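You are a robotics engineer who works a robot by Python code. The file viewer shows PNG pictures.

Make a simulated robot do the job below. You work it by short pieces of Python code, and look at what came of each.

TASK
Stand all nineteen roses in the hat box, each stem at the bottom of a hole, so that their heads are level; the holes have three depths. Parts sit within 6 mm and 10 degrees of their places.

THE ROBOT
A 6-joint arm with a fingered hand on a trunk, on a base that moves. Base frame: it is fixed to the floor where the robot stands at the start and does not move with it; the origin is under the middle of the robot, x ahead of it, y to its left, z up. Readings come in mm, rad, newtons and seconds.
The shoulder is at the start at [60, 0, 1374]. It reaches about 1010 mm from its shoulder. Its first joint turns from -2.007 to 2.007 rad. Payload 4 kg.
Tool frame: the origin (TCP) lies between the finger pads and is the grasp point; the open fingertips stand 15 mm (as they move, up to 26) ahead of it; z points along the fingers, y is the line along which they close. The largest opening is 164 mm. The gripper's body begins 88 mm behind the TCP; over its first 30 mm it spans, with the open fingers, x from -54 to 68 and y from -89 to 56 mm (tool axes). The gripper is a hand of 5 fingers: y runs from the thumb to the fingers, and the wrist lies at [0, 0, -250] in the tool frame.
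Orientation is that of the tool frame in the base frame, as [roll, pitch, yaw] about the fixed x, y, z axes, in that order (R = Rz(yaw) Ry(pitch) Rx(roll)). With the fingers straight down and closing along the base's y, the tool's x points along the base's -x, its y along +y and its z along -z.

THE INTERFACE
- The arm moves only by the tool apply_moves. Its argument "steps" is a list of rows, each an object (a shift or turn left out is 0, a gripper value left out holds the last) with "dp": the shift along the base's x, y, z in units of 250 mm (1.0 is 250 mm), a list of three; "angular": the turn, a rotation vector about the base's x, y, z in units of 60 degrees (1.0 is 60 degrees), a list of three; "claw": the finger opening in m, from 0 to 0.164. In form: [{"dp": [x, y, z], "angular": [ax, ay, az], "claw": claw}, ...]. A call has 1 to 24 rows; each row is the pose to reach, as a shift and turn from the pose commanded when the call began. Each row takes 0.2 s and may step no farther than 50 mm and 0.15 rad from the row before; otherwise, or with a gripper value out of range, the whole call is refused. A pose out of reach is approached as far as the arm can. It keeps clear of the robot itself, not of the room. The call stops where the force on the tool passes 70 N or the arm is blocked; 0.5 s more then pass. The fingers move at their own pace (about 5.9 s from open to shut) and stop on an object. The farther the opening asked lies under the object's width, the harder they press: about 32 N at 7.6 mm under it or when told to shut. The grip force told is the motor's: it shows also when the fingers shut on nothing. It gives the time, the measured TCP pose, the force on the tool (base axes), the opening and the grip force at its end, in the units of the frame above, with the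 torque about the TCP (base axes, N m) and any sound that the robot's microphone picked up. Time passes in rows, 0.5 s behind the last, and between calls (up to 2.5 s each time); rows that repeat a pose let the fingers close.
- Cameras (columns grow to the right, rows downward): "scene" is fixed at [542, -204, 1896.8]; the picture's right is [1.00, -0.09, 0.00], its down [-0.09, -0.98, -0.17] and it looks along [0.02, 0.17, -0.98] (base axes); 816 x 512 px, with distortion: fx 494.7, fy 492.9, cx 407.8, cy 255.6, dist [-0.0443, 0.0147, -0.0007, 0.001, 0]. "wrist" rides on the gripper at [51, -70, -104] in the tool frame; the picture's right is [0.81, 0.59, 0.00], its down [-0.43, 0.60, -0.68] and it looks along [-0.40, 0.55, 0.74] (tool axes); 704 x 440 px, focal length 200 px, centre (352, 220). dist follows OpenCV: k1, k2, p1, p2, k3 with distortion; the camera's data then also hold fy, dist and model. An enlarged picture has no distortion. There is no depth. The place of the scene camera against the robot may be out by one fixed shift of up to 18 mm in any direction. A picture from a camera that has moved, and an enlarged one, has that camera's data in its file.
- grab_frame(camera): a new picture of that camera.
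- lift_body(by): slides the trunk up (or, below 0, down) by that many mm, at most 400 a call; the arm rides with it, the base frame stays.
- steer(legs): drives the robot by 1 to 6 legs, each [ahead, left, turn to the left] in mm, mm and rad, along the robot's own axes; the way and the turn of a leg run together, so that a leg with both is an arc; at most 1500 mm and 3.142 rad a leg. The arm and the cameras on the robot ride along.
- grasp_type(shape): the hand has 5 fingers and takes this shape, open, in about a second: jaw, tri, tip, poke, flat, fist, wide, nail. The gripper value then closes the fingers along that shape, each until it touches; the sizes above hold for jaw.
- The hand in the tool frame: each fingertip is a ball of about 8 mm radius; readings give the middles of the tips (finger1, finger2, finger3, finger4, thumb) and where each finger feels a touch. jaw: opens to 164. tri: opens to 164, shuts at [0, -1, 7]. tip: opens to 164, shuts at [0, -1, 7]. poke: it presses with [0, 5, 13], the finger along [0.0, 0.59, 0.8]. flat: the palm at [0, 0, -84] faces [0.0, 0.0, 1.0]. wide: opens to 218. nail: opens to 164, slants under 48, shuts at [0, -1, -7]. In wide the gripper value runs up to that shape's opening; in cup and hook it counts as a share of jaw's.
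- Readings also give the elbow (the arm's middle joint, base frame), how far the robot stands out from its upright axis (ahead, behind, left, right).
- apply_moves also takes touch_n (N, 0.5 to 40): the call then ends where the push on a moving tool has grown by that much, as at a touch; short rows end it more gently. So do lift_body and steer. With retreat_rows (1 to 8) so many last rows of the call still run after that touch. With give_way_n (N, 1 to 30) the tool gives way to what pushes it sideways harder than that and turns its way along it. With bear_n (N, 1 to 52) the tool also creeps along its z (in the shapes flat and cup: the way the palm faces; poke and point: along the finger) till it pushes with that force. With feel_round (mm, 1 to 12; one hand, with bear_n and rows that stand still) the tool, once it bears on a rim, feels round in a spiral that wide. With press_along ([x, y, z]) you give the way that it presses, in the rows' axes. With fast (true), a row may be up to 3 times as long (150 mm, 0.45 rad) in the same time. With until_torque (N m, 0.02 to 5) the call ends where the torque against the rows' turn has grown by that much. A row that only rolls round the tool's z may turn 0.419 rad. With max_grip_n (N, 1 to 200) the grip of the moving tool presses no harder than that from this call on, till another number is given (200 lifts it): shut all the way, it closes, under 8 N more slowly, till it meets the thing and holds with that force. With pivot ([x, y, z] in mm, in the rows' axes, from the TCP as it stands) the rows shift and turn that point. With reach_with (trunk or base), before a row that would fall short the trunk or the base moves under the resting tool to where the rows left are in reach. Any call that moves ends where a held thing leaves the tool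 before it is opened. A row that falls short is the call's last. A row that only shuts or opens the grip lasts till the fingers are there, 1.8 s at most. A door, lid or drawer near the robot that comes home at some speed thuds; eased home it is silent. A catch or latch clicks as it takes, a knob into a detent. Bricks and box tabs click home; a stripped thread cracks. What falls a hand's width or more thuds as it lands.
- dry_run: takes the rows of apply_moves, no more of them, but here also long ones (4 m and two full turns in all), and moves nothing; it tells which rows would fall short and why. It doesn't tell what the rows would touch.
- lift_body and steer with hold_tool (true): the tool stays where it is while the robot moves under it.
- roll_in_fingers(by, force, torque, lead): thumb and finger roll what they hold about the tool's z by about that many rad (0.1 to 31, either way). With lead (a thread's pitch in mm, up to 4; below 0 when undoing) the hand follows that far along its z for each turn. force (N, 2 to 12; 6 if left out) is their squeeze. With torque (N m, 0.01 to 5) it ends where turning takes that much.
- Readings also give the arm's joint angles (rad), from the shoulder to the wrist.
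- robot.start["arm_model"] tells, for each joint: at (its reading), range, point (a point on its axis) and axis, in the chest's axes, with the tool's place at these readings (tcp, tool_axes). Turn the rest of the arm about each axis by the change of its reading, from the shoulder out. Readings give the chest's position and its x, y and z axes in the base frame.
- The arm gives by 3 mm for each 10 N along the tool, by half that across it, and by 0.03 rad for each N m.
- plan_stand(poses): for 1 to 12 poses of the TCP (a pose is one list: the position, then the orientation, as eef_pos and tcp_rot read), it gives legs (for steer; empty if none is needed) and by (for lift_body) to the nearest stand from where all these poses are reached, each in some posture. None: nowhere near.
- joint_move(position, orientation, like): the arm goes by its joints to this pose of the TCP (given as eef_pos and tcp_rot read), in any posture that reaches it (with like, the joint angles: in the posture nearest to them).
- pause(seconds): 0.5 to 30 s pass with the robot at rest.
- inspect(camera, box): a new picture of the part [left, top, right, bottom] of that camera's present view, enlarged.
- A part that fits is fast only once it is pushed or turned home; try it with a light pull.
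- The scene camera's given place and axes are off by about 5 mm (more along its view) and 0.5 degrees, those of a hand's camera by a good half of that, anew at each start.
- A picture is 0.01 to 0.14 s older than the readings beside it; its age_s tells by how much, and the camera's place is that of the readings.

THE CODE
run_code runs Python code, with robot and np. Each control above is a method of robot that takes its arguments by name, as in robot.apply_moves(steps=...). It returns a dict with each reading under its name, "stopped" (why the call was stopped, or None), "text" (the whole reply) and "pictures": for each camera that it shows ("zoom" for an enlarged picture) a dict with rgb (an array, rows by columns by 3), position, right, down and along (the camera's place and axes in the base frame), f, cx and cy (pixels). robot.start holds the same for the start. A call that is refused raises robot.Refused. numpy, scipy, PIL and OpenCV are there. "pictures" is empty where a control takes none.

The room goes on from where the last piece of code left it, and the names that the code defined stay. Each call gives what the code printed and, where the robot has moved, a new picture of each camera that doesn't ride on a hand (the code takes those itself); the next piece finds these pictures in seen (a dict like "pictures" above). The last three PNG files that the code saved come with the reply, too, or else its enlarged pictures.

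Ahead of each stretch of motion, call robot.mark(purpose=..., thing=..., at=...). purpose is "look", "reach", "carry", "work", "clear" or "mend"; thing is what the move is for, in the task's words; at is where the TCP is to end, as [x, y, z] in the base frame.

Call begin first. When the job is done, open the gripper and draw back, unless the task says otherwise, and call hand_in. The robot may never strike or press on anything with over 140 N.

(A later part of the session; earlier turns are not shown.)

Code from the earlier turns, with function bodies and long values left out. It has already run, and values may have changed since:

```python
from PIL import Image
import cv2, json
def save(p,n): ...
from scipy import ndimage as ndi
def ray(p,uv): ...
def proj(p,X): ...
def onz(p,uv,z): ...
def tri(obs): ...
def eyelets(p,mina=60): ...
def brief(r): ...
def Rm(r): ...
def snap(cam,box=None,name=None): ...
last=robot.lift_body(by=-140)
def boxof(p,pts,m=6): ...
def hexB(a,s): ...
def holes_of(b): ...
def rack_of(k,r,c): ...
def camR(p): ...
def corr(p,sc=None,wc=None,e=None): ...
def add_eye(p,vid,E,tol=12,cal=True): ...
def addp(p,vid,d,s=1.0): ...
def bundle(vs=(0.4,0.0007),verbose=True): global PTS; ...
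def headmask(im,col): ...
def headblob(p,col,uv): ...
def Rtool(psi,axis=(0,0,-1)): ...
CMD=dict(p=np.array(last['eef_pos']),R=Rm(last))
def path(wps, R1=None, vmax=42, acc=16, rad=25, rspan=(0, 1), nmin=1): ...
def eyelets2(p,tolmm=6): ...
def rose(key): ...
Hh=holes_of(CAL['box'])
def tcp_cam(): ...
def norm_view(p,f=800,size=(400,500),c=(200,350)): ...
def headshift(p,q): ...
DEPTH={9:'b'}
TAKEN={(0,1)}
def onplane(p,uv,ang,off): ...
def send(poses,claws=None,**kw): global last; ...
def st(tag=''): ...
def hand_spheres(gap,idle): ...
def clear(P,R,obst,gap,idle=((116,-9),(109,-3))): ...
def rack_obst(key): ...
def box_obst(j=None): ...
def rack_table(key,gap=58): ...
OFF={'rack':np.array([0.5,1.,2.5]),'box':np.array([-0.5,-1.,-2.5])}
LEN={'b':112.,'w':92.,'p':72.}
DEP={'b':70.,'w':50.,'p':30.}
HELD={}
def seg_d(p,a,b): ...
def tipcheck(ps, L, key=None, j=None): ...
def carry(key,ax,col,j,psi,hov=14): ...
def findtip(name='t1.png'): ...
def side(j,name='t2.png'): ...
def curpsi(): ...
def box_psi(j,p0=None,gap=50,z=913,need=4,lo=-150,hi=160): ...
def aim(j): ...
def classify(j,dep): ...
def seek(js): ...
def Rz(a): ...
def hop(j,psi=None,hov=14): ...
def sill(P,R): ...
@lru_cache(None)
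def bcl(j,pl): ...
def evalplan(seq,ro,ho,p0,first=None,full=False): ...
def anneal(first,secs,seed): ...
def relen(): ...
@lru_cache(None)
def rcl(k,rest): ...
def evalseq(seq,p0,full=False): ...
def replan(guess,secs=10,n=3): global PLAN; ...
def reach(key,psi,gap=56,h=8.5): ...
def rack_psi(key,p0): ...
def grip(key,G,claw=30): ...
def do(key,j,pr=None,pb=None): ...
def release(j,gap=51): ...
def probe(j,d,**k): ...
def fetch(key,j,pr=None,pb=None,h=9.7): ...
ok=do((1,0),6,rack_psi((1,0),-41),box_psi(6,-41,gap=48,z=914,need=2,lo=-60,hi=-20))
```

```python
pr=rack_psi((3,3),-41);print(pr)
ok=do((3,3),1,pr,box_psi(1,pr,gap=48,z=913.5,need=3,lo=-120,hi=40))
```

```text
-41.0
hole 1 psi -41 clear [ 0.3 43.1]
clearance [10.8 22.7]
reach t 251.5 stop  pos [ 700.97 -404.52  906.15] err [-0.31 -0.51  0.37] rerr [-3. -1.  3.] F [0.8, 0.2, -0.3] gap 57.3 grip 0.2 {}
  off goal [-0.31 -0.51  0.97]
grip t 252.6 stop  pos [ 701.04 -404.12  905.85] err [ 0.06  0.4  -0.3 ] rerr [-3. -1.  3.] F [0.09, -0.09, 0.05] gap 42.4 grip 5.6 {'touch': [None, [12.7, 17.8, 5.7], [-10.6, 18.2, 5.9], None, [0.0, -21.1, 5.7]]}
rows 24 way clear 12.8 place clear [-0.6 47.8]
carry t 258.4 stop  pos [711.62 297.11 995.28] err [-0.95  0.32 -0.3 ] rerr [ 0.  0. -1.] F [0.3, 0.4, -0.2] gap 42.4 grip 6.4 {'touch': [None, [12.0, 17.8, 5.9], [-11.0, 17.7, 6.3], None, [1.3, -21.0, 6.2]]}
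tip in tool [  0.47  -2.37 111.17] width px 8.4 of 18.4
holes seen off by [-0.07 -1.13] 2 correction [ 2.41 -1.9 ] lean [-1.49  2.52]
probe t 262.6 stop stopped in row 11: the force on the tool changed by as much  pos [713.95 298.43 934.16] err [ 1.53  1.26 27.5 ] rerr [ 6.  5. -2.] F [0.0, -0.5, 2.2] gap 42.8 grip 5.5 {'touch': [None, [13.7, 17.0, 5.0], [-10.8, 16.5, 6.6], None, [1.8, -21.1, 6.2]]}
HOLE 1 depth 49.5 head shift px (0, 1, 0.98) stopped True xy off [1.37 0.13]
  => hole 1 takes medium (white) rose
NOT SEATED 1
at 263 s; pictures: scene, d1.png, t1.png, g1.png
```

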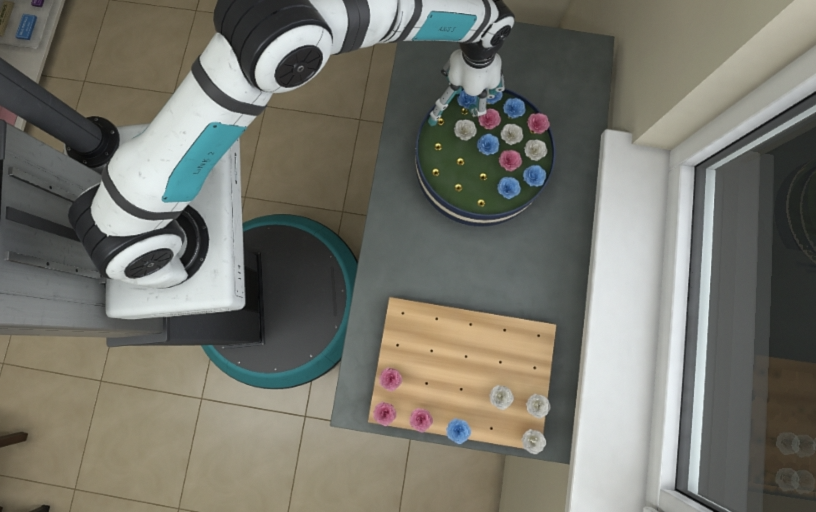

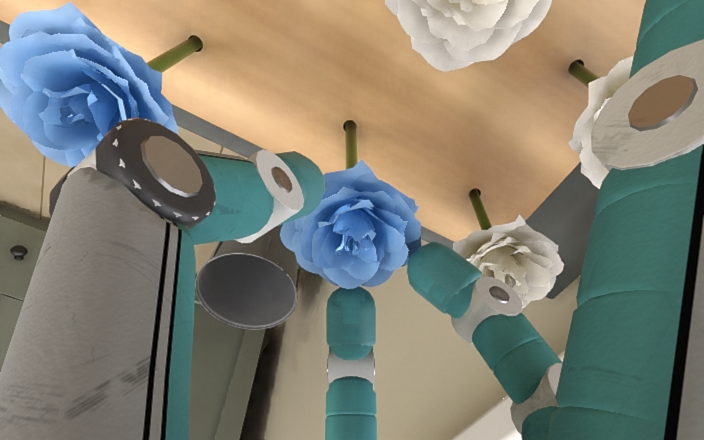

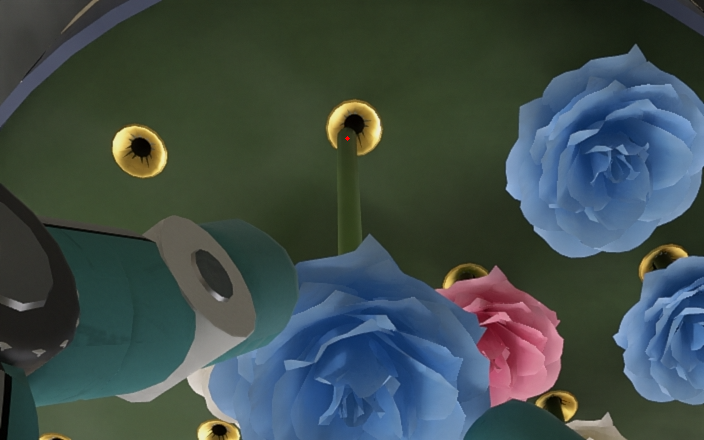

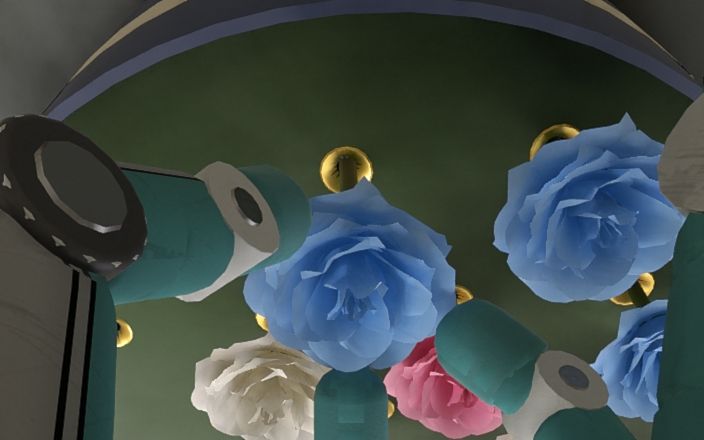

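```python
print(seek([3]));print(DEPTH)
```

```text
hole 3 psi -41 clear [ 6.8 61.4]
hop t 264.9 stop  pos [655.99 278.42 997.82] err [ 0.18 -0.21  0.17] rerr [-4.  3. -0.] F [0.1, -0.3, -0.4] gap 42.5 grip 5.9 {'touch': [None, [12.5, 18.0, 5.9], [-11.5, 17.6, 6.3], None, [0.8, -20.6, 5.6]]}
tip in tool [ -1.56   0.45 111.17] width px 10.4 of 18.4
holes seen off by [1.18 0.48] 2 correction [1.02 4.37] lean [-0.6  -3.92]
probe t 267.7 stop stopped in row 5: the force on the tool changed by as much a pos [656.18 279.79 954.74] err [-0.51 -0.13 48.08] rerr [ 1. -5. -4.] F [-0.4, -0.4, 2.1] gap 42.7 grip 5.6 {'touch': [None, [12.2, 17.8, 6.1], [-11.1, 18.1, 6.3], None, [1.4, -20.6, 6.0]]}
HOLE 3 depth 28.9 head shift px (1, 1, 0.97) stopped True xy off [0.36 1.16]
  => hole 3 takes short (pink) rose
None
{9: 'b', 12: 'p', 4: 'p', 6: 'w', 7: 'w', 11: 'p', 14: 'w', 16: 'w', 18: 'p', 17: 'b', 15: 'b', 10: 'w', 5: 'p', 2: 'b', 0: 'b', 1: 'w', 3: 'p'}
at 268 s; pictures: scene, t1.png, g1.png
```

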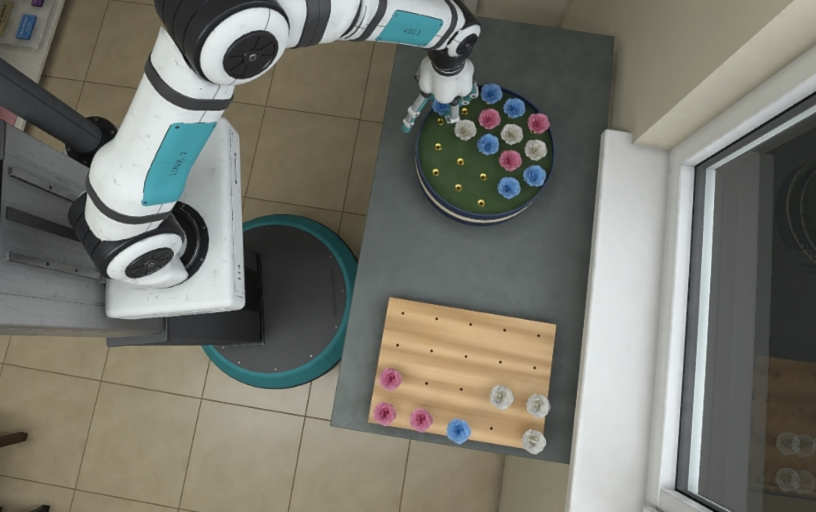

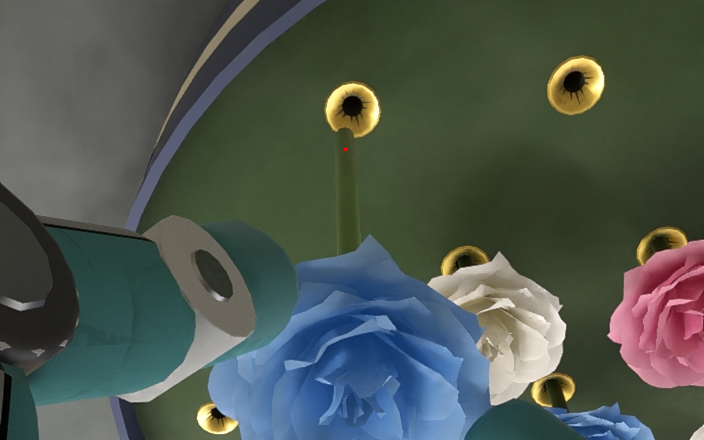

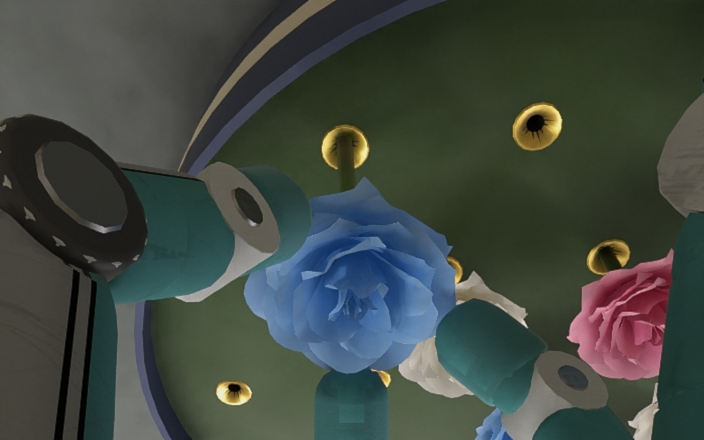

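```python
def findtip(name='t1.png'):
    ps=[snap('wrist',[310,110,395,215]) for _ in range(2)];p=ps[0]
    im=cv2.GaussianBlur(np.mean([np.asarray(q['rgb']) for q in ps],axis=0).astype(np.float32),(0,0),1.2)
    R_,G_,B_=im[...,0],im[...,1],im[...,2];q=corr(p);Rn=Rm(last);L=HELD['L']
    uv=proj(q,CMD['p']+Rn[:,2]*(L-9));yy,xx=np.mgrid[:im.shape[0],:im.shape[1]];near=np.hypot(xx-uv[0],yy-uv[1])<80
    rat=B_/(G_+1e-3);green=(G_>R_*1.03)&(G_>B_*1.2)&(R_>G_*0.6);fo=np.median(rat[green&near])
    m=ndi.binary_opening(green&(rat<fo-0.05),iterations=3);l,n=ndi.label(m);best=None
    for i in range(1,n+1):
        ys,xs=np.nonzero(l==i)
        if len(xs)<200: continue
        d=np.hypot(xs-uv[0],ys-uv[1]).min()
        if best is None or d<best[0]: best=(d,xs,ys)
    out=np.asarray(p['rgb']).astype(np.uint8).copy();res=None
    if best and best[0]<40:
        _,xs,ys=best;y0=ys.min();rp=2.4*p['f']/((CMD['p']+Rn[:,2]*L-q['position'])@q['along'])
        sel=(ys>y0+rp*0.7)&(ys<y0+rp*3.5);c=np.array([xs[sel].mean(),y0+rp-1])
        o,d=ray(q,c);res=o+d*((CMD['p']+Rn[:,2]*(L-2.4)-o)@Rn[:,2])/(d@Rn[:,2])
        cv2.circle(out,(int(round(c[0])),int(round(c[1]))),2,(255,0,0),-1)
        print('tip in tool',Rn.T@(res-CMD['p']),'width px',round(sel.sum()/len(set(ys[sel])),1),'of',round(2*rp,1))
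    Image.fromarray(out).save(name);return res,p
hop(8);d=aim(8)
if np.linalg.norm(d)<6: c=classify(8,probe(8,d,windows=(69,))[0])
```

```text
hole 8 psi -50 clear [ 5. 34.]
hop t 269.9 stop  pos [643.59 219.62 997.  ] err [-0.89 -0.01 -0.66] rerr [ 4.  4. -4.] F [0.5, -0.2, 0.2] gap 42.2 grip 5.8 {'touch': [None, [11.9, 18.4, 6.4], [-10.7, 17.6, 6.3], None, [0.7, -20.9, 5.6]]}
tip in tool [ -0.93  -2.03 111.17] width px 17.0 of 18.4
holes seen off by [-0.16 -0.32] 3 correction [ 1.57 -2.48] lean [-0.76  2.33]
probe t 274.4 stop stopped in row 7: the force on the tool changed by as much a pos [644.73 217.13 914.44] err [ 0.63 -1.64  7.78] rerr [ 1.  5. -2.] F [-0.7, 0.6, 1.5] gap 41.6 grip 6.2 {'touch': [None, [13.1, 16.9, 5.5], [-11.1, 18.0, 6.4], None, [0.6, -21.1, 5.7]]}
HOLE 8 depth 69.2 head shift px (0, 0, 0.98) stopped True xy off [ 0.25 -2.51]
  => hole 8 takes long (blue) rose
at 274 s; pictures: scene, t1.png, g1.png
```

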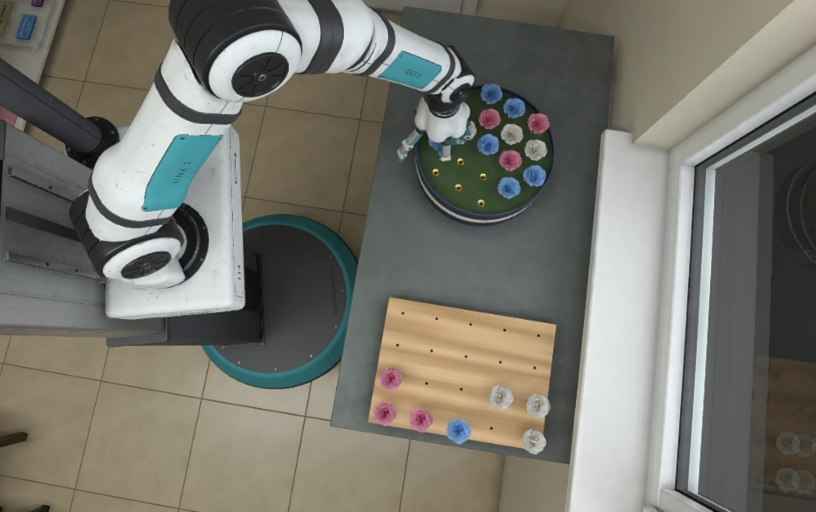

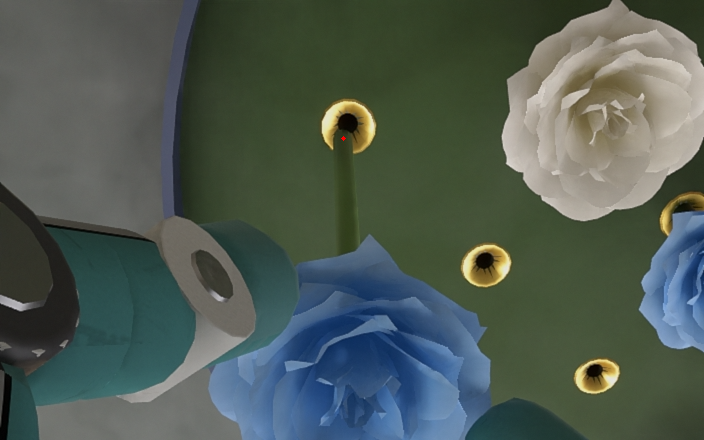

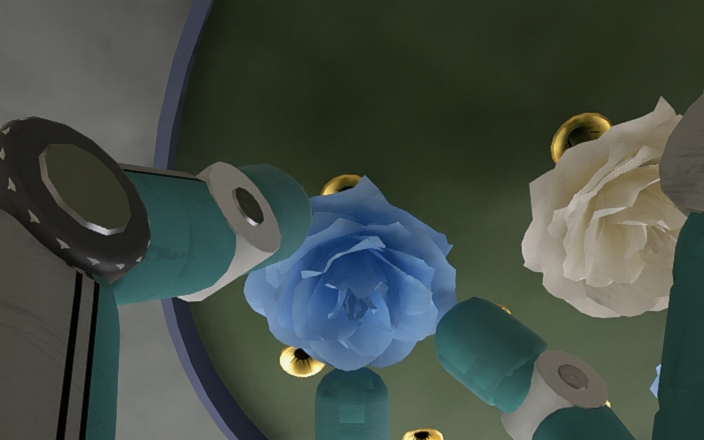

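```python
release(8,53);assert 'touch' not in last
DEPTH[13]='b'
replan({},6,3)
```

```text
release t 275.9 stop  pos [644.75 216.99 914.06] err [ 0.02 -0.14 -0.37] rerr [-1.  4. -2.] F [-0.26, 0.07, 0.63] gap 54.2 grip 0.0 {}
  tip radii [34.17 34.17 34.3 ]
[5.9, 5.9, 5.9]
p ((2, 0), -41.0, array([ 8.1, 43.4])) -> (11, 13.0, array([ 3.2, 15.7])) 
b ((3, 2), 13.0, array([30.6, 58. ])) -> (13, 13.0, array([ 3.2, 36.8])) 
p ((3, 0), -29.0, array([10.3, 96.5])) -> (3, -35.0, array([ 3.2, 37.1])) 
w ((3, 4), -41.0, array([34.4, 11.1])) -> (1, -41.0, array([-0.1,  3. ])) 
w ((2, 4), 1.0, array([ 9.3, 35.3])) -> (16, 73.0, array([ 3.2, 13.4])) 
w ((2, 3), 73.0, array([46.8, 38.6])) -> (14, 79.0, array([-0.1,  2.6])) 
p ((3, 1), 79.0, array([188.9, 188.9])) -> (18, 79.0, array([-0.1, 42.9]))
at 276 s; pictures: scene
```

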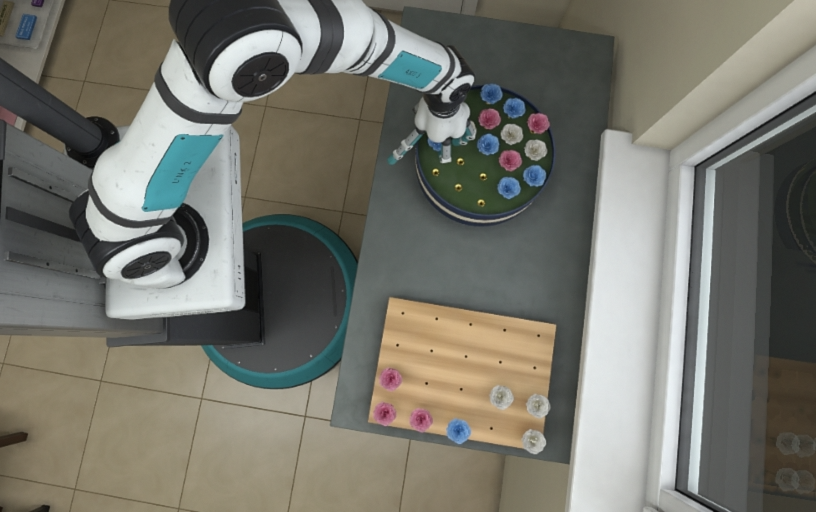

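```python
_path=path
def path(wps,R1=None,**k):
    ps=_path(wps,R1,**k)
    while len(ps)>24:
        k['vmax']=min(48,k.get('vmax',42)+2);k['acc']=k.get('acc',16)+0.5;ps=_path(wps,R1,**k)
        assert k['acc']<20
    return ps
for seq in ([((3,4),1),((3,0),3),((2,0),11),((3,2),13),((2,4),14),((2,3),16),((3,1),18)],[((3,0),3),((3,4),1),((2,0),11),((2,4),14),((3,2),13),((3,1),18),((2,3),16)]):
    print(evalseq(seq,curpsi()));P=evalseq(seq,curpsi(),True)
    for a,b in zip(P[::2],P[1::2]): print(a,b)
```

```text
7.6427199375432195
((3, 4), -47.0, array([30.6, 14.4])) (1, -41.0, array([-0.1,  3. ]))
((3, 0), -17.0, array([17.3, 14.7])) (3, 25.0, array([ 3.2, 15.5]))
((2, 0), 19.0, array([45.5, 28.2])) (11, 19.0, array([-0. ,  2.6]))
((3, 2), 13.0, array([30.6, 58. ])) (13, 13.0, array([ 3.2, 36.8]))
((2, 4), 13.0, array([16.3, 33.5])) (14, 79.0, array([-0.1,  2.6]))
((2, 3), 79.0, array([43.5, 35.2])) (16, 79.0, array([-0.1,  3. ]))
((3, 1), 79.0, array([188.9, 188.9])) (18, 79.0, array([-0.1, 42.9]))
7.927276011163038
((3, 0), -23.0, array([13.6, 10.9])) (3, -35.0, array([ 3.2, 37.1]))
((3, 4), -41.0, array([34.4, 11.1])) (1, -41.0, array([-0.1,  3. ]))
((2, 0), -5.0, array([31.1, 67.3])) (11, 19.0, array([-0. ,  2.6]))
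((2, 4), 19.0, array([20.5, 31.8])) (14, 79.0, array([-0.1,  3. ]))
((3, 2), 79.0, array([39.2, 38.8])) (13, 79.0, array([-0.1,  3. ]))
((3, 1), 79.0, array([91.9, 81.1])) (18, 85.0, array([ 3.2, 37.1]))
((2, 3), 79.0, array([43.5, 43.5])) (16, 79.0, array([-0.1,  3. ]))
at 276 s; pictures: none, as the robot has not moved
```

```python
def letgo(j):
    release(j,max(48,last['finger_gap']+9));assert 'touch' not in last
ok=do((2,0),11,-10,13)
if ok:
    Image.open('t1.png').save('t0.png')
    letgo(11);ok=do((3,2),13,13,13);save(HELD['boxview'],'d1.png')
```

```text
clearance [30.  12.6]
reach t 281.0 stop  pos [ 494.68 -270.86  865.23] err [-0.37  1.73 -0.56] rerr [ 1.  2. -2.] F [-0.7, 0.7, -0.2] gap 56.0 grip 0.1 {}
  off goal [-0.37  1.73  0.04]
grip t 282.3 stop  pos [ 494.78 -270.96  865.16] err [ 0.1  -0.1  -0.07] rerr [ 1.  2. -2.] F [-0.21, -0.16, 0.51] gap 39.2 grip 3.9 {'touch': [None, [12.3, 18.4, 6.3], [-11.5, 17.1, 7.2], None, [0.9, -21.8, 6.0]]}
rows 18 way clear 15.2 place clear [ 2.9 22.8]
carry t 287.1 stop  pos [689.79 177.96 957.03] err [-0.1  -0.85  1.45] rerr [-1.  4. -4.] F [-0.4, -0.6, 1.0] gap 39.7 grip 6.0 {'touch': [None, [12.8, 17.5, 5.8], [-11.1, 16.5, 6.6], None, [0.9, -20.3, 6.1]]}
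tip in tool [ 0.15  1.59 70.47] width px 21.9 of 21.4
holes seen off by [ 0.15 -1.04] 1 correction [-1.02  0.87] lean [1.2  0.96]
probe t 289.9 stop stopped in row 5: the force on the tool changed by as much a pos [690.24 178.24 913.92] err [ 0.69 -0.75  7.97] rerr [-1.  3. -5.] F [-0.1, 0.1, 2.3] gap 39.8 grip 6.1 {'touch': [None, [13.0, 18.3, 5.6], [-10.8, 16.7, 7.3], None, [1.2, -20.3, 5.3]]}
HOLE 11 depth 29.0 head shift px (0, 1, 0.98) stopped True xy off [ 0.35 -2.07]
SEATED 11
release t 291.4 stop  pos [690.14 178.24 913.46] err [-0.1   0.   -0.47] rerr [-1.  3. -5.] F [0.13, 0.12, 0.82] gap 48.5 grip 0.1 {}
  tip radii [31.56 31.84 31.5 ]
clearance [31.4 58.8]
reach t 296.4 stop  pos [ 619.49 -380.09  904.84] err [-1.47  2.27 -0.94] rerr [1. 8. 1.] F [-0.2, -0.2, 0.7] gap 56.1 grip 0.1 {}
  off goal [-1.47  2.27 -0.34]
grip t 297.3 stop  pos [ 622.   -383.34  907.1 ] err [ 1.04 -0.97  1.92] rerr [1. 6. 0.] F [0.2, 0.1, 0.9] gap 37.8 grip 4.9 {'touch': [None, [12.4, 18.5, 6.9], [-10.7, 16.1, 7.1], None, [1.7, -21.8, 7.2]]}
rows 19 way clear 12.2 place clear [ 2.9 42.1]
carry t 302.2 stop  pos [635.12 158.08 994.42] err [ 1.98 -1.06 -1.16] rerr [ 2. -0.  1.] F [-0.1, -0.8, 0.8] gap 40.3 grip 5.8 {'touch': [None, [12.8, 17.8, 5.9], [-10.4, 16.1, 6.0], None, [1.7, -21.9, 6.2]]}
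tip in tool [  3.22  -0.86 112.42] width px 17.5 of 18.3
holes seen off by [ 0.33 -0.64] 1 correction [-0.1  -1.26] lean [-1.72  3.5 ]
probe t 306.0 stop stopped in row 4: the force on the tool changed by as much a pos [633.28 159.61 923.54] err [-1.72  0.97 15.64] rerr [-3. -1.  0.] F [1.7, -0.7, -0.2] gap 42.0 grip 6.3 {'touch': [None, [13.1, 18.4, 5.5], [-11.1, 15.5, 5.6], None, [0.5, -22.6, 6.1]]}
HOLE 13 depth 61.4 head shift px (-2, 2, 0.98) stopped True xy off [ 0.15 -1.04]
NOT SEATED 13
at 306 s; pictures: scene, t1.png, g1.png, d1.png
```

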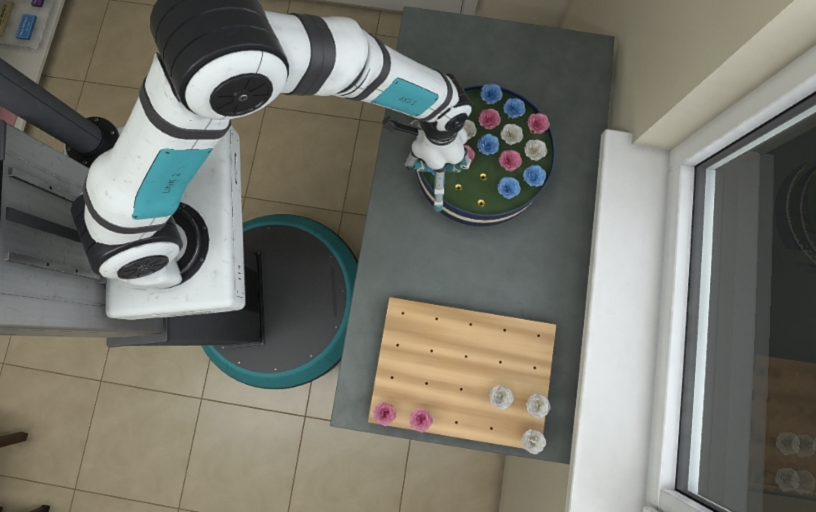

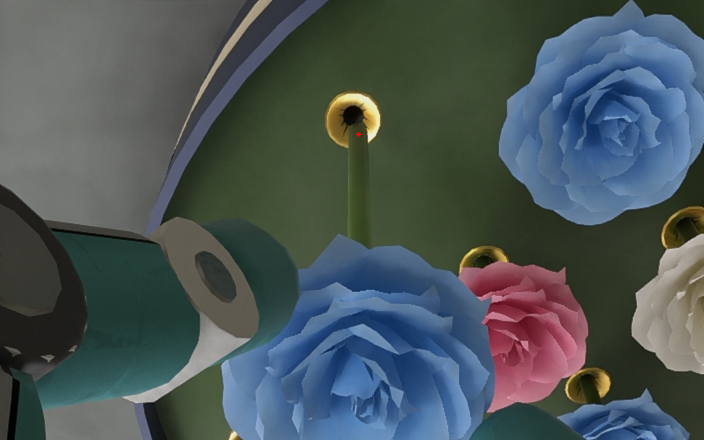

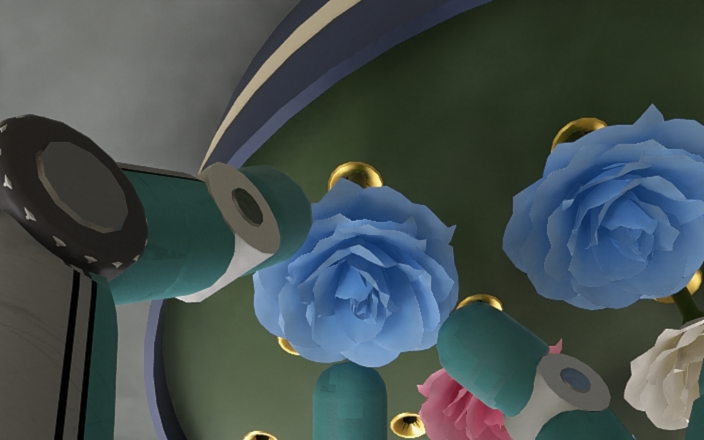

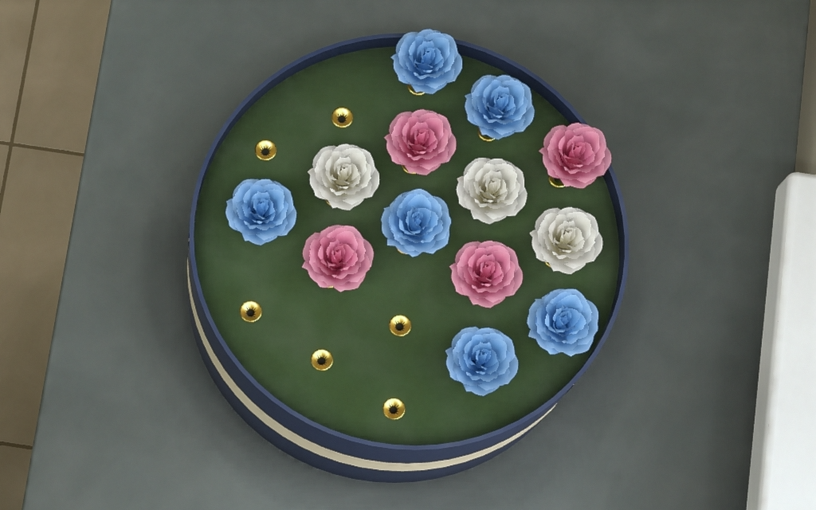

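```python
def goon(j):
    F=np.array(last['ft_force']);Z=Hh[j,2]+HELD['L'];xy=CMD['p'][:2]+np.clip(F[:2]*0.4,-1,1);d0=Z-CMD['p'][2];D=DEP[HELD['col']]
    send([(np.r_[xy,Z-q],CMD['R']) for q in np.arange(d0+2,D+8,2)],touch_n=4);st('on')
    dep=Z-CMD['p'][2];print('depth',dep);snap('wrist',[290,110,415,250],'g1.png');return abs(dep-D)<2.6 and bool(last['stopped'])
ok=goon(13);print(ok)
```

```text
on t 308.1 stop stopped in row 8: the force on the tool changed by as much a pos [633.52 160.29 914.35] err [-0.44  0.96  6.81] rerr [-3. -1.  0.] F [0.1, -0.3, 1.9] gap 42.1 grip 5.5 {'touch': [None, [12.9, 17.8, 5.7], [-10.6, 15.6, 5.5], None, [2.8, -21.3, 6.5]]}
depth 70.5462226565445
True
at 308 s; pictures: scene, g1.png
```

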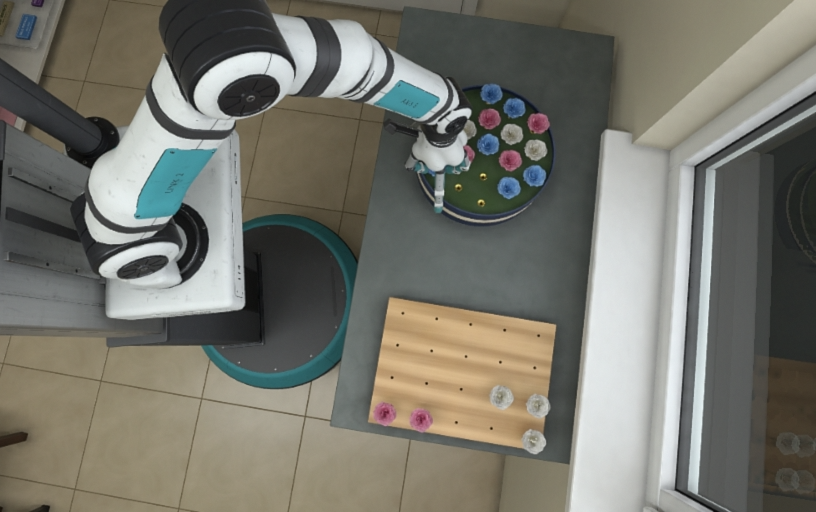

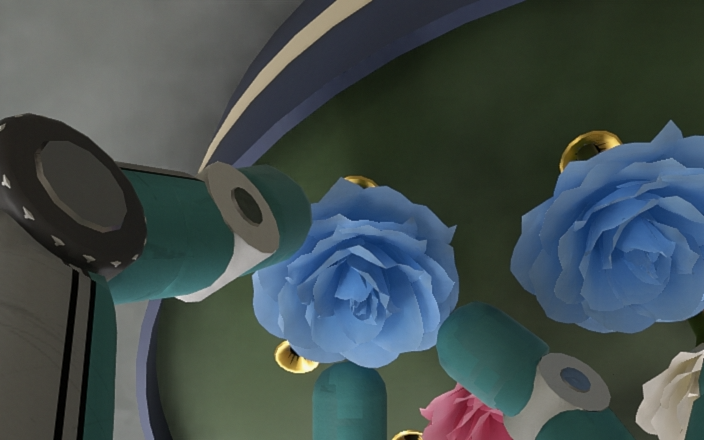

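```python
def grip(key,G,claw=30):
    rows=[]
    if np.linalg.norm(CMD['p']-G)>2.8: rows=[(CMD['p']+0.6*(G-CMD['p']),CMD['R'])]
    P=rows[0][0] if rows else CMD['p']
    send(rows+[(P,CMD['R'])],claw,max_grip_n=6);st('grip')
    TAKEN.add(key)
letgo(13)
ok=do((3,0),3,-15,-35)
if ok:
    letgo(3);ok=do((3,4),1,-47,-41);save(HELD['boxview'],'d1.png')
```

```text
release t 309.6 stop  pos [633.91 158.98 914.28] err [ 0.39 -1.31 -0.07] rerr [-3.  0.  0.] F [0.0, -0.23, 0.86] gap 50.9 grip 0.0 {}
  tip radii [33.23 32.82 32.6 ]
clearance [ 18.9 107.5]
reach t 314.6 stop  pos [ 476.58 -341.09  864.75] err [-0.53 -0.22 -1.04] rerr [4. 2. 3.] F [-0.3, -0.1, 0.0] gap 54.3 grip 0.1 {}
  off goal [-0.53 -0.22 -0.44]
grip t 315.9 stop  pos [ 476.48 -340.94  864.6 ] err [-0.1   0.15 -0.15] rerr [4. 3. 3.] F [0.1, 0.06, 0.19] gap 38.0 grip 4.0 {'touch': [None, [12.0, 19.2, 7.1], [-10.4, 18.2, 6.1], None, [1.4, -21.4, 7.1]]}
rows 22 way clear 14.9 place clear [ 2.9 42.4]
carry t 321.4 stop  pos [656.99 278.33 956.3 ] err [1.17 1.21 0.71] rerr [3. 0. 1.] F [0.1, -0.9, -0.6] gap 38.6 grip 4.1 {'touch': [None, [11.8, 18.2, 7.0], [-11.7, 18.0, 7.6], None, [1.5, -20.8, 6.6]]}
tip in tool [ 2.17 -0.84 69.91] width px 19.7 of 21.4
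holes seen off by [1.08 0.29] 2 correction [-0.64 -1.86] lean [0.01 2.29]
probe t 324.3 stop stopped in row 6: the force on the tool changed by as much a pos [656.49 277.91 913.37] err [-0.57 -0.9   7.98] rerr [6. 2. 2.] F [0.3, 0.1, 0.4] gap 37.6 grip 5.4 {'touch': [None, [12.8, 19.1, 6.9], [-11.3, 18.2, 7.8], None, [0.8, -21.6, 7.2]]}
HOLE 3 depth 29.0 head shift px (2, 0, 0.97) stopped True xy off [ 0.67 -0.71]
SEATED 3
release t 325.8 stop  pos [656.89 278.15 912.93] err [ 0.4   0.24 -0.45] rerr [6. 2. 2.] F [0.01, 0.26, 0.4] gap 46.7 grip 0.1 {}
  tip radii [32.22 31.37 31.5 ]
clearance [30.7 14.9]
reach t 331.8 stop  pos [ 772.48 -420.1   885.78] err [ 1.62  0.86 -0.  ] rerr [0. 5. 1.] F [1.2, -0.1, 0.6] gap 54.4 grip 0.0 {}
  off goal [1.62 0.86 0.6 ]
grip t 333.1 stop  pos [ 772.29 -420.05  885.48] err [-0.19  0.05 -0.3 ] rerr [-1.  6.  1.] F [0.09, -0.2, 0.03] gap 38.8 grip 6.1 {'touch': [None, [12.0, 17.9, 6.6], [-12.4, 16.9, 7.2], None, [-1.4, -21.1, 6.3]]}
rows 24 way clear 11.9 place clear [-0.6  4.9]
carry t 339.0 stop  pos [710.82 295.19 975.41] err [-1.75 -1.6  -0.17] rerr [-2. -2.  2.] F [0.2, 0.9, -0.3] gap 39.5 grip 6.1 {'touch': [None, [11.6, 16.9, 6.1], [-12.4, 17.0, 6.5], None, [-0.7, -20.7, 5.8]]}
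tip in tool [ 0.32 -2.12 90.79] width px 18.2 of 19.8
holes seen off by [-0.15  0.26] 1 correction [2.81 1.88] lean [-1.14  1.35]
probe t 342.8 stop stopped in row 7: the force on the tool changed by as much a pos [712.42 296.47 913.38] err [ 0.64 -0.59  7.11] rerr [-1.  0.  2.] F [0.1, 0.1, 1.5] gap 39.1 grip 6.0 {'touch': [None, [11.7, 18.1, 6.1], [-12.2, 17.3, 6.9], None, [-1.7, -21.5, 5.5]]}
HOLE 1 depth 49.9 head shift px (2, 1, 0.96) stopped True xy off [-0.15 -1.82]
SEATED 1
at 343 s; pictures: scene, t1.png, g1.png, d1.png
```

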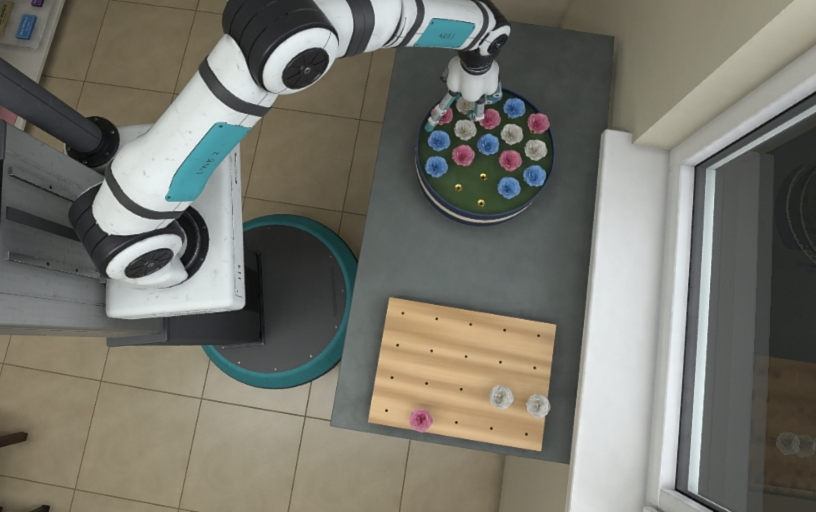

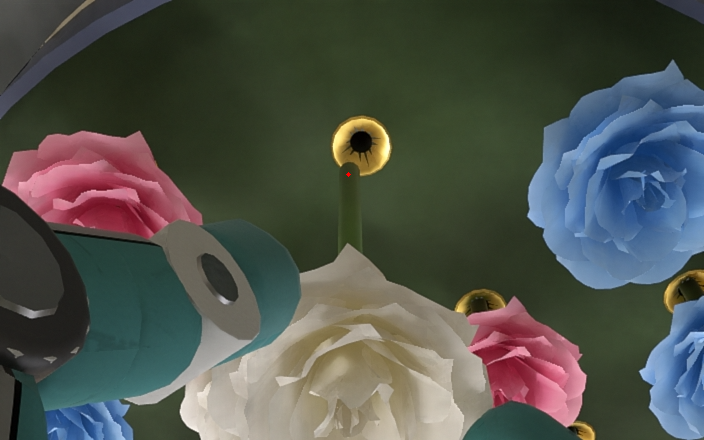

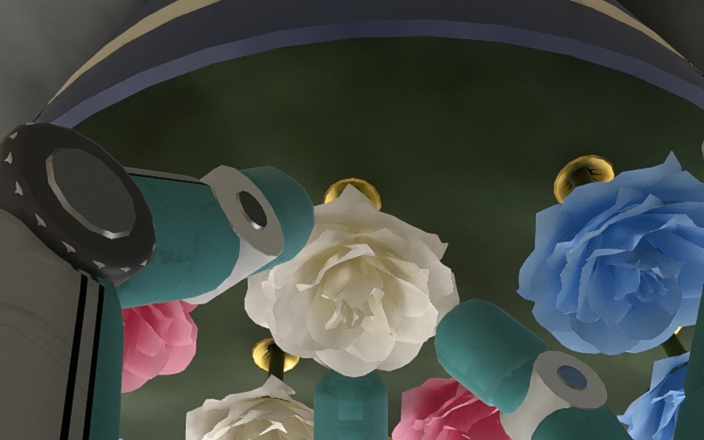

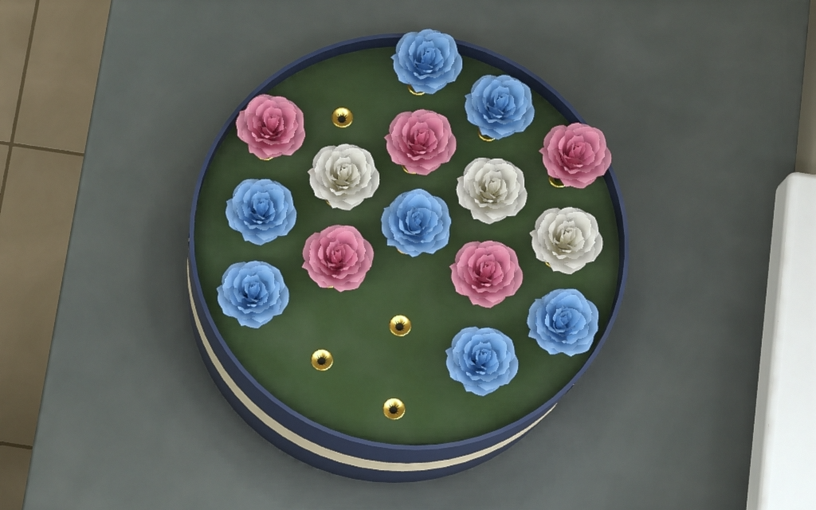

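```python
letgo(1)
ok=do((2,4),16,20,73)
if ok:
    letgo(16);ok=do((2,3),14,76,79);save(HELD['boxview'],'d1.png')
```

```text
release t 344.3 stop  pos [711.53 296.64 912.78] err [-0.89  0.17 -0.61] rerr [-1.  0.  2.] F [0.28, 0.21, 0.9] gap 47.7 grip 0.2 {}
  tip radii [32.05 32.11 31.2 ]
clearance [21.5 31. ]
reach t 350.2 stop  pos [ 790.32 -351.98  885.84] err [1.19 0.75 0.05] rerr [ 1.  4. -4.] F [0.9, -0.5, -0.5] gap 54.8 grip 0.2 {}
  off goal [1.19 0.75 0.65]
grip t 351.5 stop  pos [ 790.15 -351.26  885.69] err [-0.18  0.72 -0.15] rerr [ 2.  5. -2.] F [-0.07, 0.03, 0.07] gap 39.1 grip 4.0 {'touch': [None, [12.6, 17.6, 7.5], [-10.8, 16.5, 7.2], None, [0.6, -20.7, 5.3]]}
rows 17 way clear 11.5 place clear [ 2.9 15.4]
carry t 355.4 stop  pos [678.08 119.76 975.8 ] err [-0.47 -0.07  0.22] rerr [-3. -0. -1.] F [-0.3, -0.1, 0.0] gap 39.7 grip 5.2 {'touch': [None, [13.1, 17.0, 6.8], [-11.3, 16.5, 5.9], None, [1.1, -21.1, 6.0]]}
tip in tool [ 3.1  -1.78 91.  ] width px 19.8 of 19.8
holes seen off by [-0.97 -1.32] 2 correction [2.97 1.3 ] lean [-2.98 -0.39]
probe t 359.1 stop stopped in row 7: the force on the tool changed by as much a pos [677.07 120.27 913.66] err [-1.6  -0.48  7.18] rerr [-2.  3.  0.] F [1.6, -0.9, 1.4] gap 39.2 grip 5.9 {'touch': [None, [12.3, 17.9, 6.3], [-11.2, 16.8, 7.3], None, [1.2, -20.6, 5.7]]}
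HOLE 16 depth 49.8 head shift px (0, 3, 0.96) stopped True xy off [-1.48 -1.06]
SEATED 16
release t 361.3 stop  pos [677.62 120.05 913.91] err [ 0.55 -0.22  0.25] rerr [-2.  3.  0.] F [0.27, -0.12, 0.32] gap 49.5 grip 0.0 {}
  tip radii [32.14 32.5  32.1 ]
clearance [128.5  37.3]
reach t 366.1 stop  pos [ 716.95 -327.14  884.47] err [ 0.37  0.48 -1.32] rerr [-1.  0.  1.] F [0.4, 0.1, 0.4] gap 57.3 grip 0.1 {}
  off goal [ 0.37  0.48 -0.72]
grip t 367.2 stop  pos [ 716.82 -327.4   884.54] err [-0.13 -0.27  0.06] rerr [-1.  0.  1.] F [0.13, -0.03, -0.13] gap 41.8 grip 5.5 {'touch': [None, [12.2, 17.9, 5.9], [-10.6, 17.1, 6.2], None, [0.6, -21.1, 5.7]]}
rows 17 way clear 15.6 place clear [-0.6  4.5]
carry t 371.8 stop  pos [736.2  138.46 975.06] err [ 0.89 -1.04 -0.52] rerr [-4.  2. -2.] F [0.3, -0.7, 1.3] gap 41.2 grip 5.8 {'touch': [None, [12.6, 18.0, 6.2], [-11.1, 18.5, 6.0], None, [0.8, -20.8, 6.1]]}
tip in tool [ 0.89  0.12 89.84] width px 22.9 of 19.8
holes seen off by [-1.14 -1.85] 1 correction [-1.02  0.79] lean [-0.45  0.83]
probe t 375.7 stop stopped in row 8: the force on the tool changed by as much a pos [735.98 139.89 911.61] err [0.26 1.27 6.28] rerr [-2.  1. -2.] F [0.0, -0.3, 2.2] gap 41.6 grip 5.3 {'touch': [None, [11.9, 18.1, 6.6], [-10.4, 17.5, 5.4], None, [1.3, -20.7, 6.1]]}
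HOLE 14 depth 50.7 head shift px (-3, 3, 0.97) stopped True xy off [ 0.68 -1.11]
SEATED 14
at 376 s; pictures: scene, t1.png, g1.png, d1.png
```

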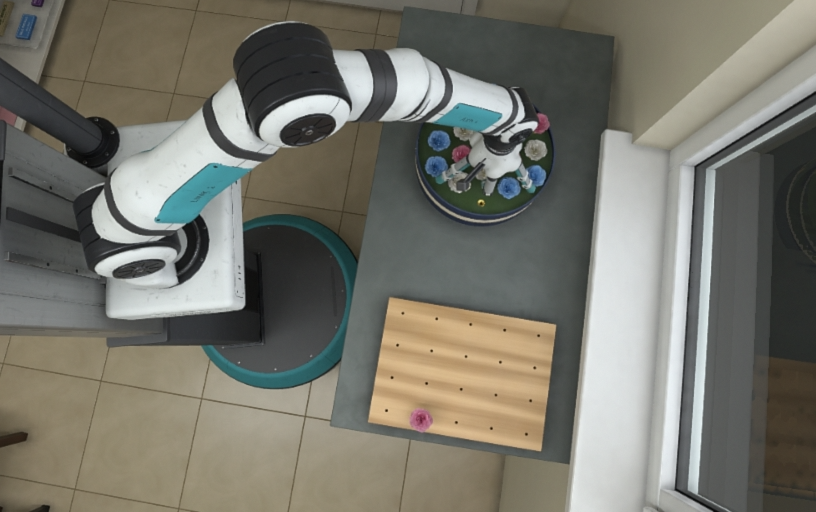

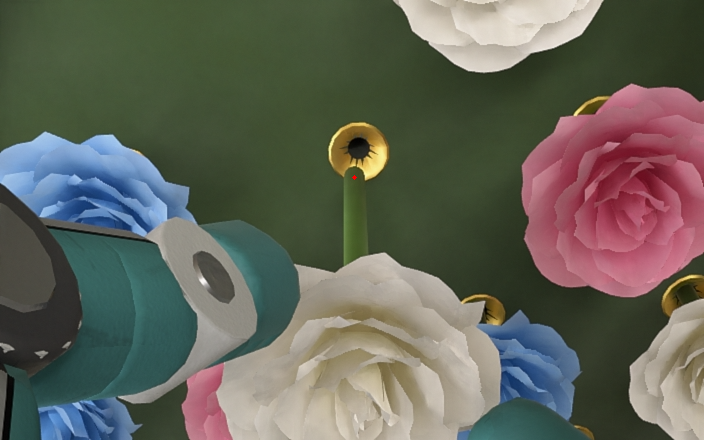

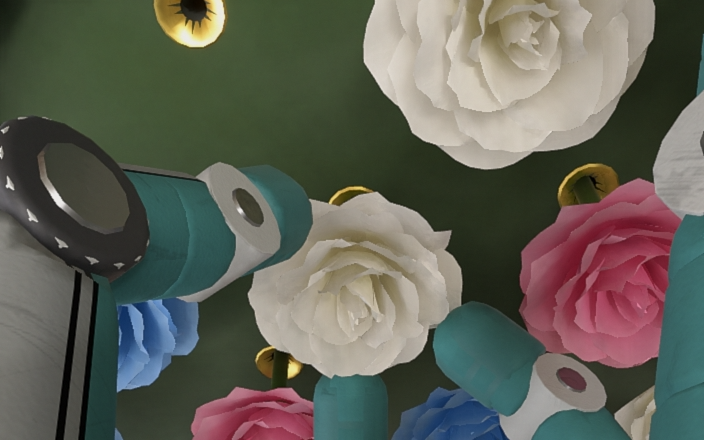

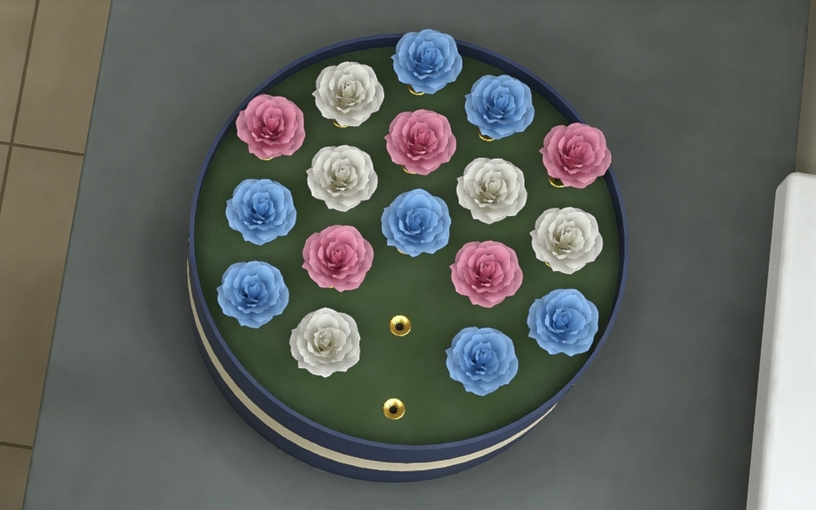

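```python
letgo(14)
ok=do((3,1),18,79,79)
```

```text
release t 377.2 stop  pos [735.92 139.76 911.08] err [-0.06 -0.13 -0.53] rerr [-4.  2. -2.] F [-0.08, -0.09, 0.91] gap 51.6 grip 0.0 {}
  tip radii [32.53 31.64 32.6 ]
clearance [99 99]
reach t 382.2 stop  pos [ 549.03 -359.85  866.84] err [-0.97  0.25  1.05] rerr [1. 1. 0.] F [0.0, -0.7, 0.2] gap 57.8 grip 0.1 {}
  off goal [-0.97  0.25  1.65]
grip t 383.3 stop  pos [ 549.09 -360.05  866.74] err [ 0.06 -0.2  -0.1 ] rerr [1. 1. 0.] F [0.12, -0.06, -0.08] gap 42.6 grip 6.4 {'touch': [None, [12.1, 18.2, 5.7], [-11.8, 18.0, 5.5], None, [0.7, -21.4, 5.9]]}
rows 17 way clear 13.5 place clear [-0.6 47.8]
carry t 387.9 stop  pos [726.34  79.13 954.15] err [ 2.38 -1.38 -1.43] rerr [-4.  2. -5.] F [-0.2, -0.1, -0.7] gap 42.1 grip 6.2 {'touch': [None, [11.1, 17.7, 5.2], [-12.4, 18.3, 5.6], None, [1.4, -20.7, 5.2]]}
tip in tool [ 1.39 -0.74 72.05] width px 21.2 of 21.2
holes seen off by [-1.53 -1.53] 1 correction [-2.26  2.11] lean [-0.88  0.  ]
probe t 391.0 stop stopped in row 7: the force on the tool changed by as much a pos [725.09  82.42 914.53] err [-0.42  2.    7.  ] rerr [-6.  0. -5.] F [0.1, -0.6, 1.7] gap 41.3 grip 6.5 {'touch': [None, [11.7, 16.8, 6.5], [-11.5, 17.3, 7.0], None, [0.3, -22.3, 5.9]]}
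HOLE 18 depth 30.0 head shift px (-2, -1, 0.98) stopped True xy off [1.13 0.41]
SEATED 18
at 391 s; pictures: scene, d1.png, t1.png, g1.png
```

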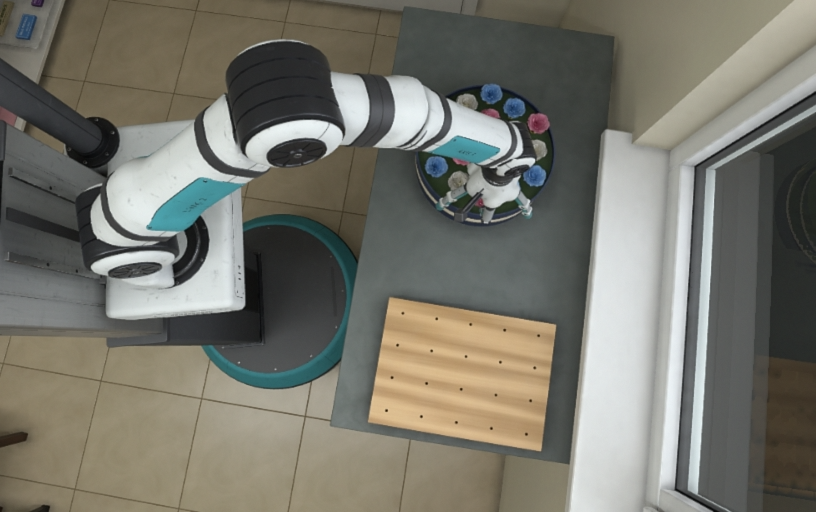

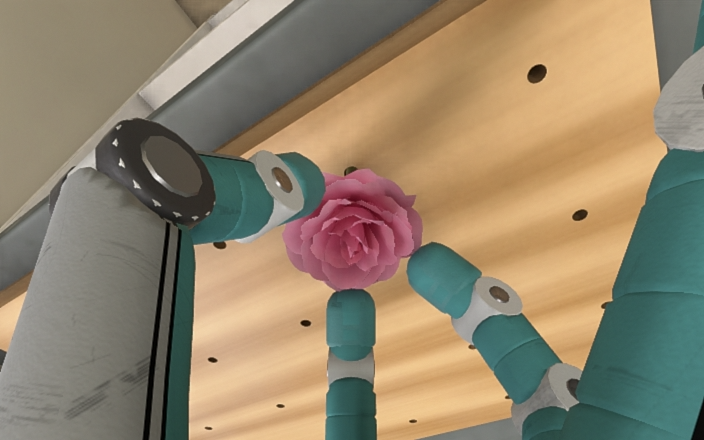

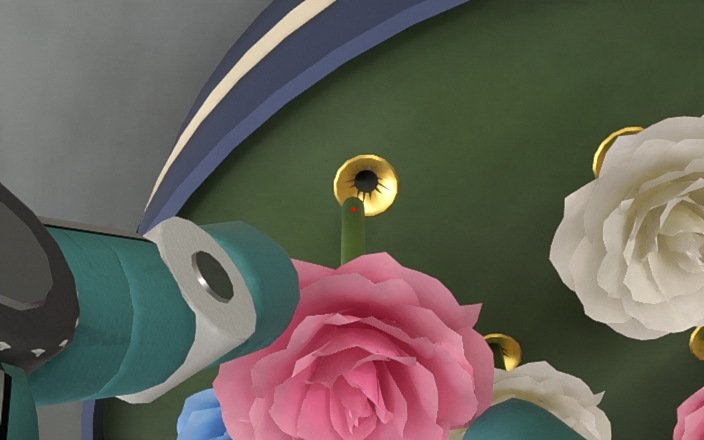

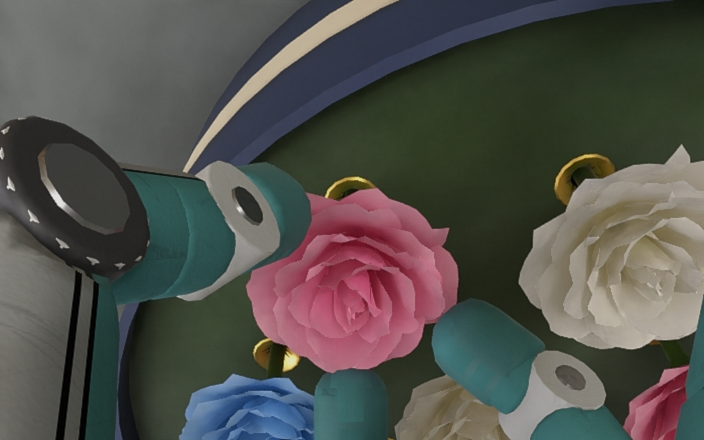

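```python
letgo(18)
END=[590,-70,1075]
robot.mark(purpose='clear',thing='hat box with the roses',at=END)
ps=path([CMD['p']+[0,0,100],END],Rtool(79),rad=45,acc=7,vmax=30,rspan=(0.2,1))
send(ps,[None]*4+[110]*(len(ps)-4));st('end')
fs=snap('scene',[400,75,570,235],'f1.png');fw0=snap('wrist',None,'f0.png')
fw=snap('wrist',boxof(corr(fw0),np.c_[Hh[:,:2],np.full(19,904)],22),'f2.png')
for j in range(19):
    uv=proj(corr(fs),np.r_[Hh[j,:2],904]);b=headblob(fs,DEPTH[j],uv)
    print(j,DEPTH[j],None if b is None else (round(b[2],1),onz(corr(fs),b,904)[:2]-Hh[j,:2]))
```

```text
release t 392.5 stop  pos [725.04  80.51 913.35] err [-0.06 -1.91 -1.18] rerr [-5. -0. -5.] F [0.03, -0.11, 0.83] gap 51.1 grip 0.1 {}
  tip radii [32.03 31.86 32.6 ]
end t 395.5 stop  pos [ 587.79  -70.16 1074.81] err [-2.21 -0.16 -0.19] rerr [-3. -0. -3.] F [0.5, 0.4, -0.4] gap 108.7 grip 0.1 {}
0 b (np.float64(33.2), array([0.71, 0.57]))
1 w (np.float64(32.7), array([0.4, 1. ]))
2 b (np.float64(33.2), array([1.03, 1.73]))
3 p (np.float64(33.0), array([1.75, 1.32]))
4 p (np.float64(33.4), array([0.38, 1.01]))
5 p (np.float64(33.5), array([3.14, 1.25]))
6 w (np.float64(33.3), array([ 0.6, -0.6]))
7 w (np.float64(33.4), array([-0.78,  0.58]))
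8 b (np.float64(33.8), array([-0.12,  0.04]))
9 b (np.float64(34.1), array([2.12, 1.11]))
10 w (np.float64(33.8), array([-0.45,  0.08]))
11 p (np.float64(33.8), array([1.22, 2.86]))
12 p (np.float64(33.9), array([2.53, 1.53]))
13 b (np.float64(34.4), array([-0.44,  1.06]))
14 w (np.float64(34.0), array([0.44, 0.58]))
15 b (np.float64(34.8), array([0.97, 0.93]))
16 w (np.float64(34.2), array([-0.43,  1.33]))
17 b (np.float64(34.8), array([ 0.71, -0.75]))
18 p (np.float64(34.8), array([ 1.54, -1.01]))
at 396 s; pictures: scene, f1.png, f0.png, f2.png
```

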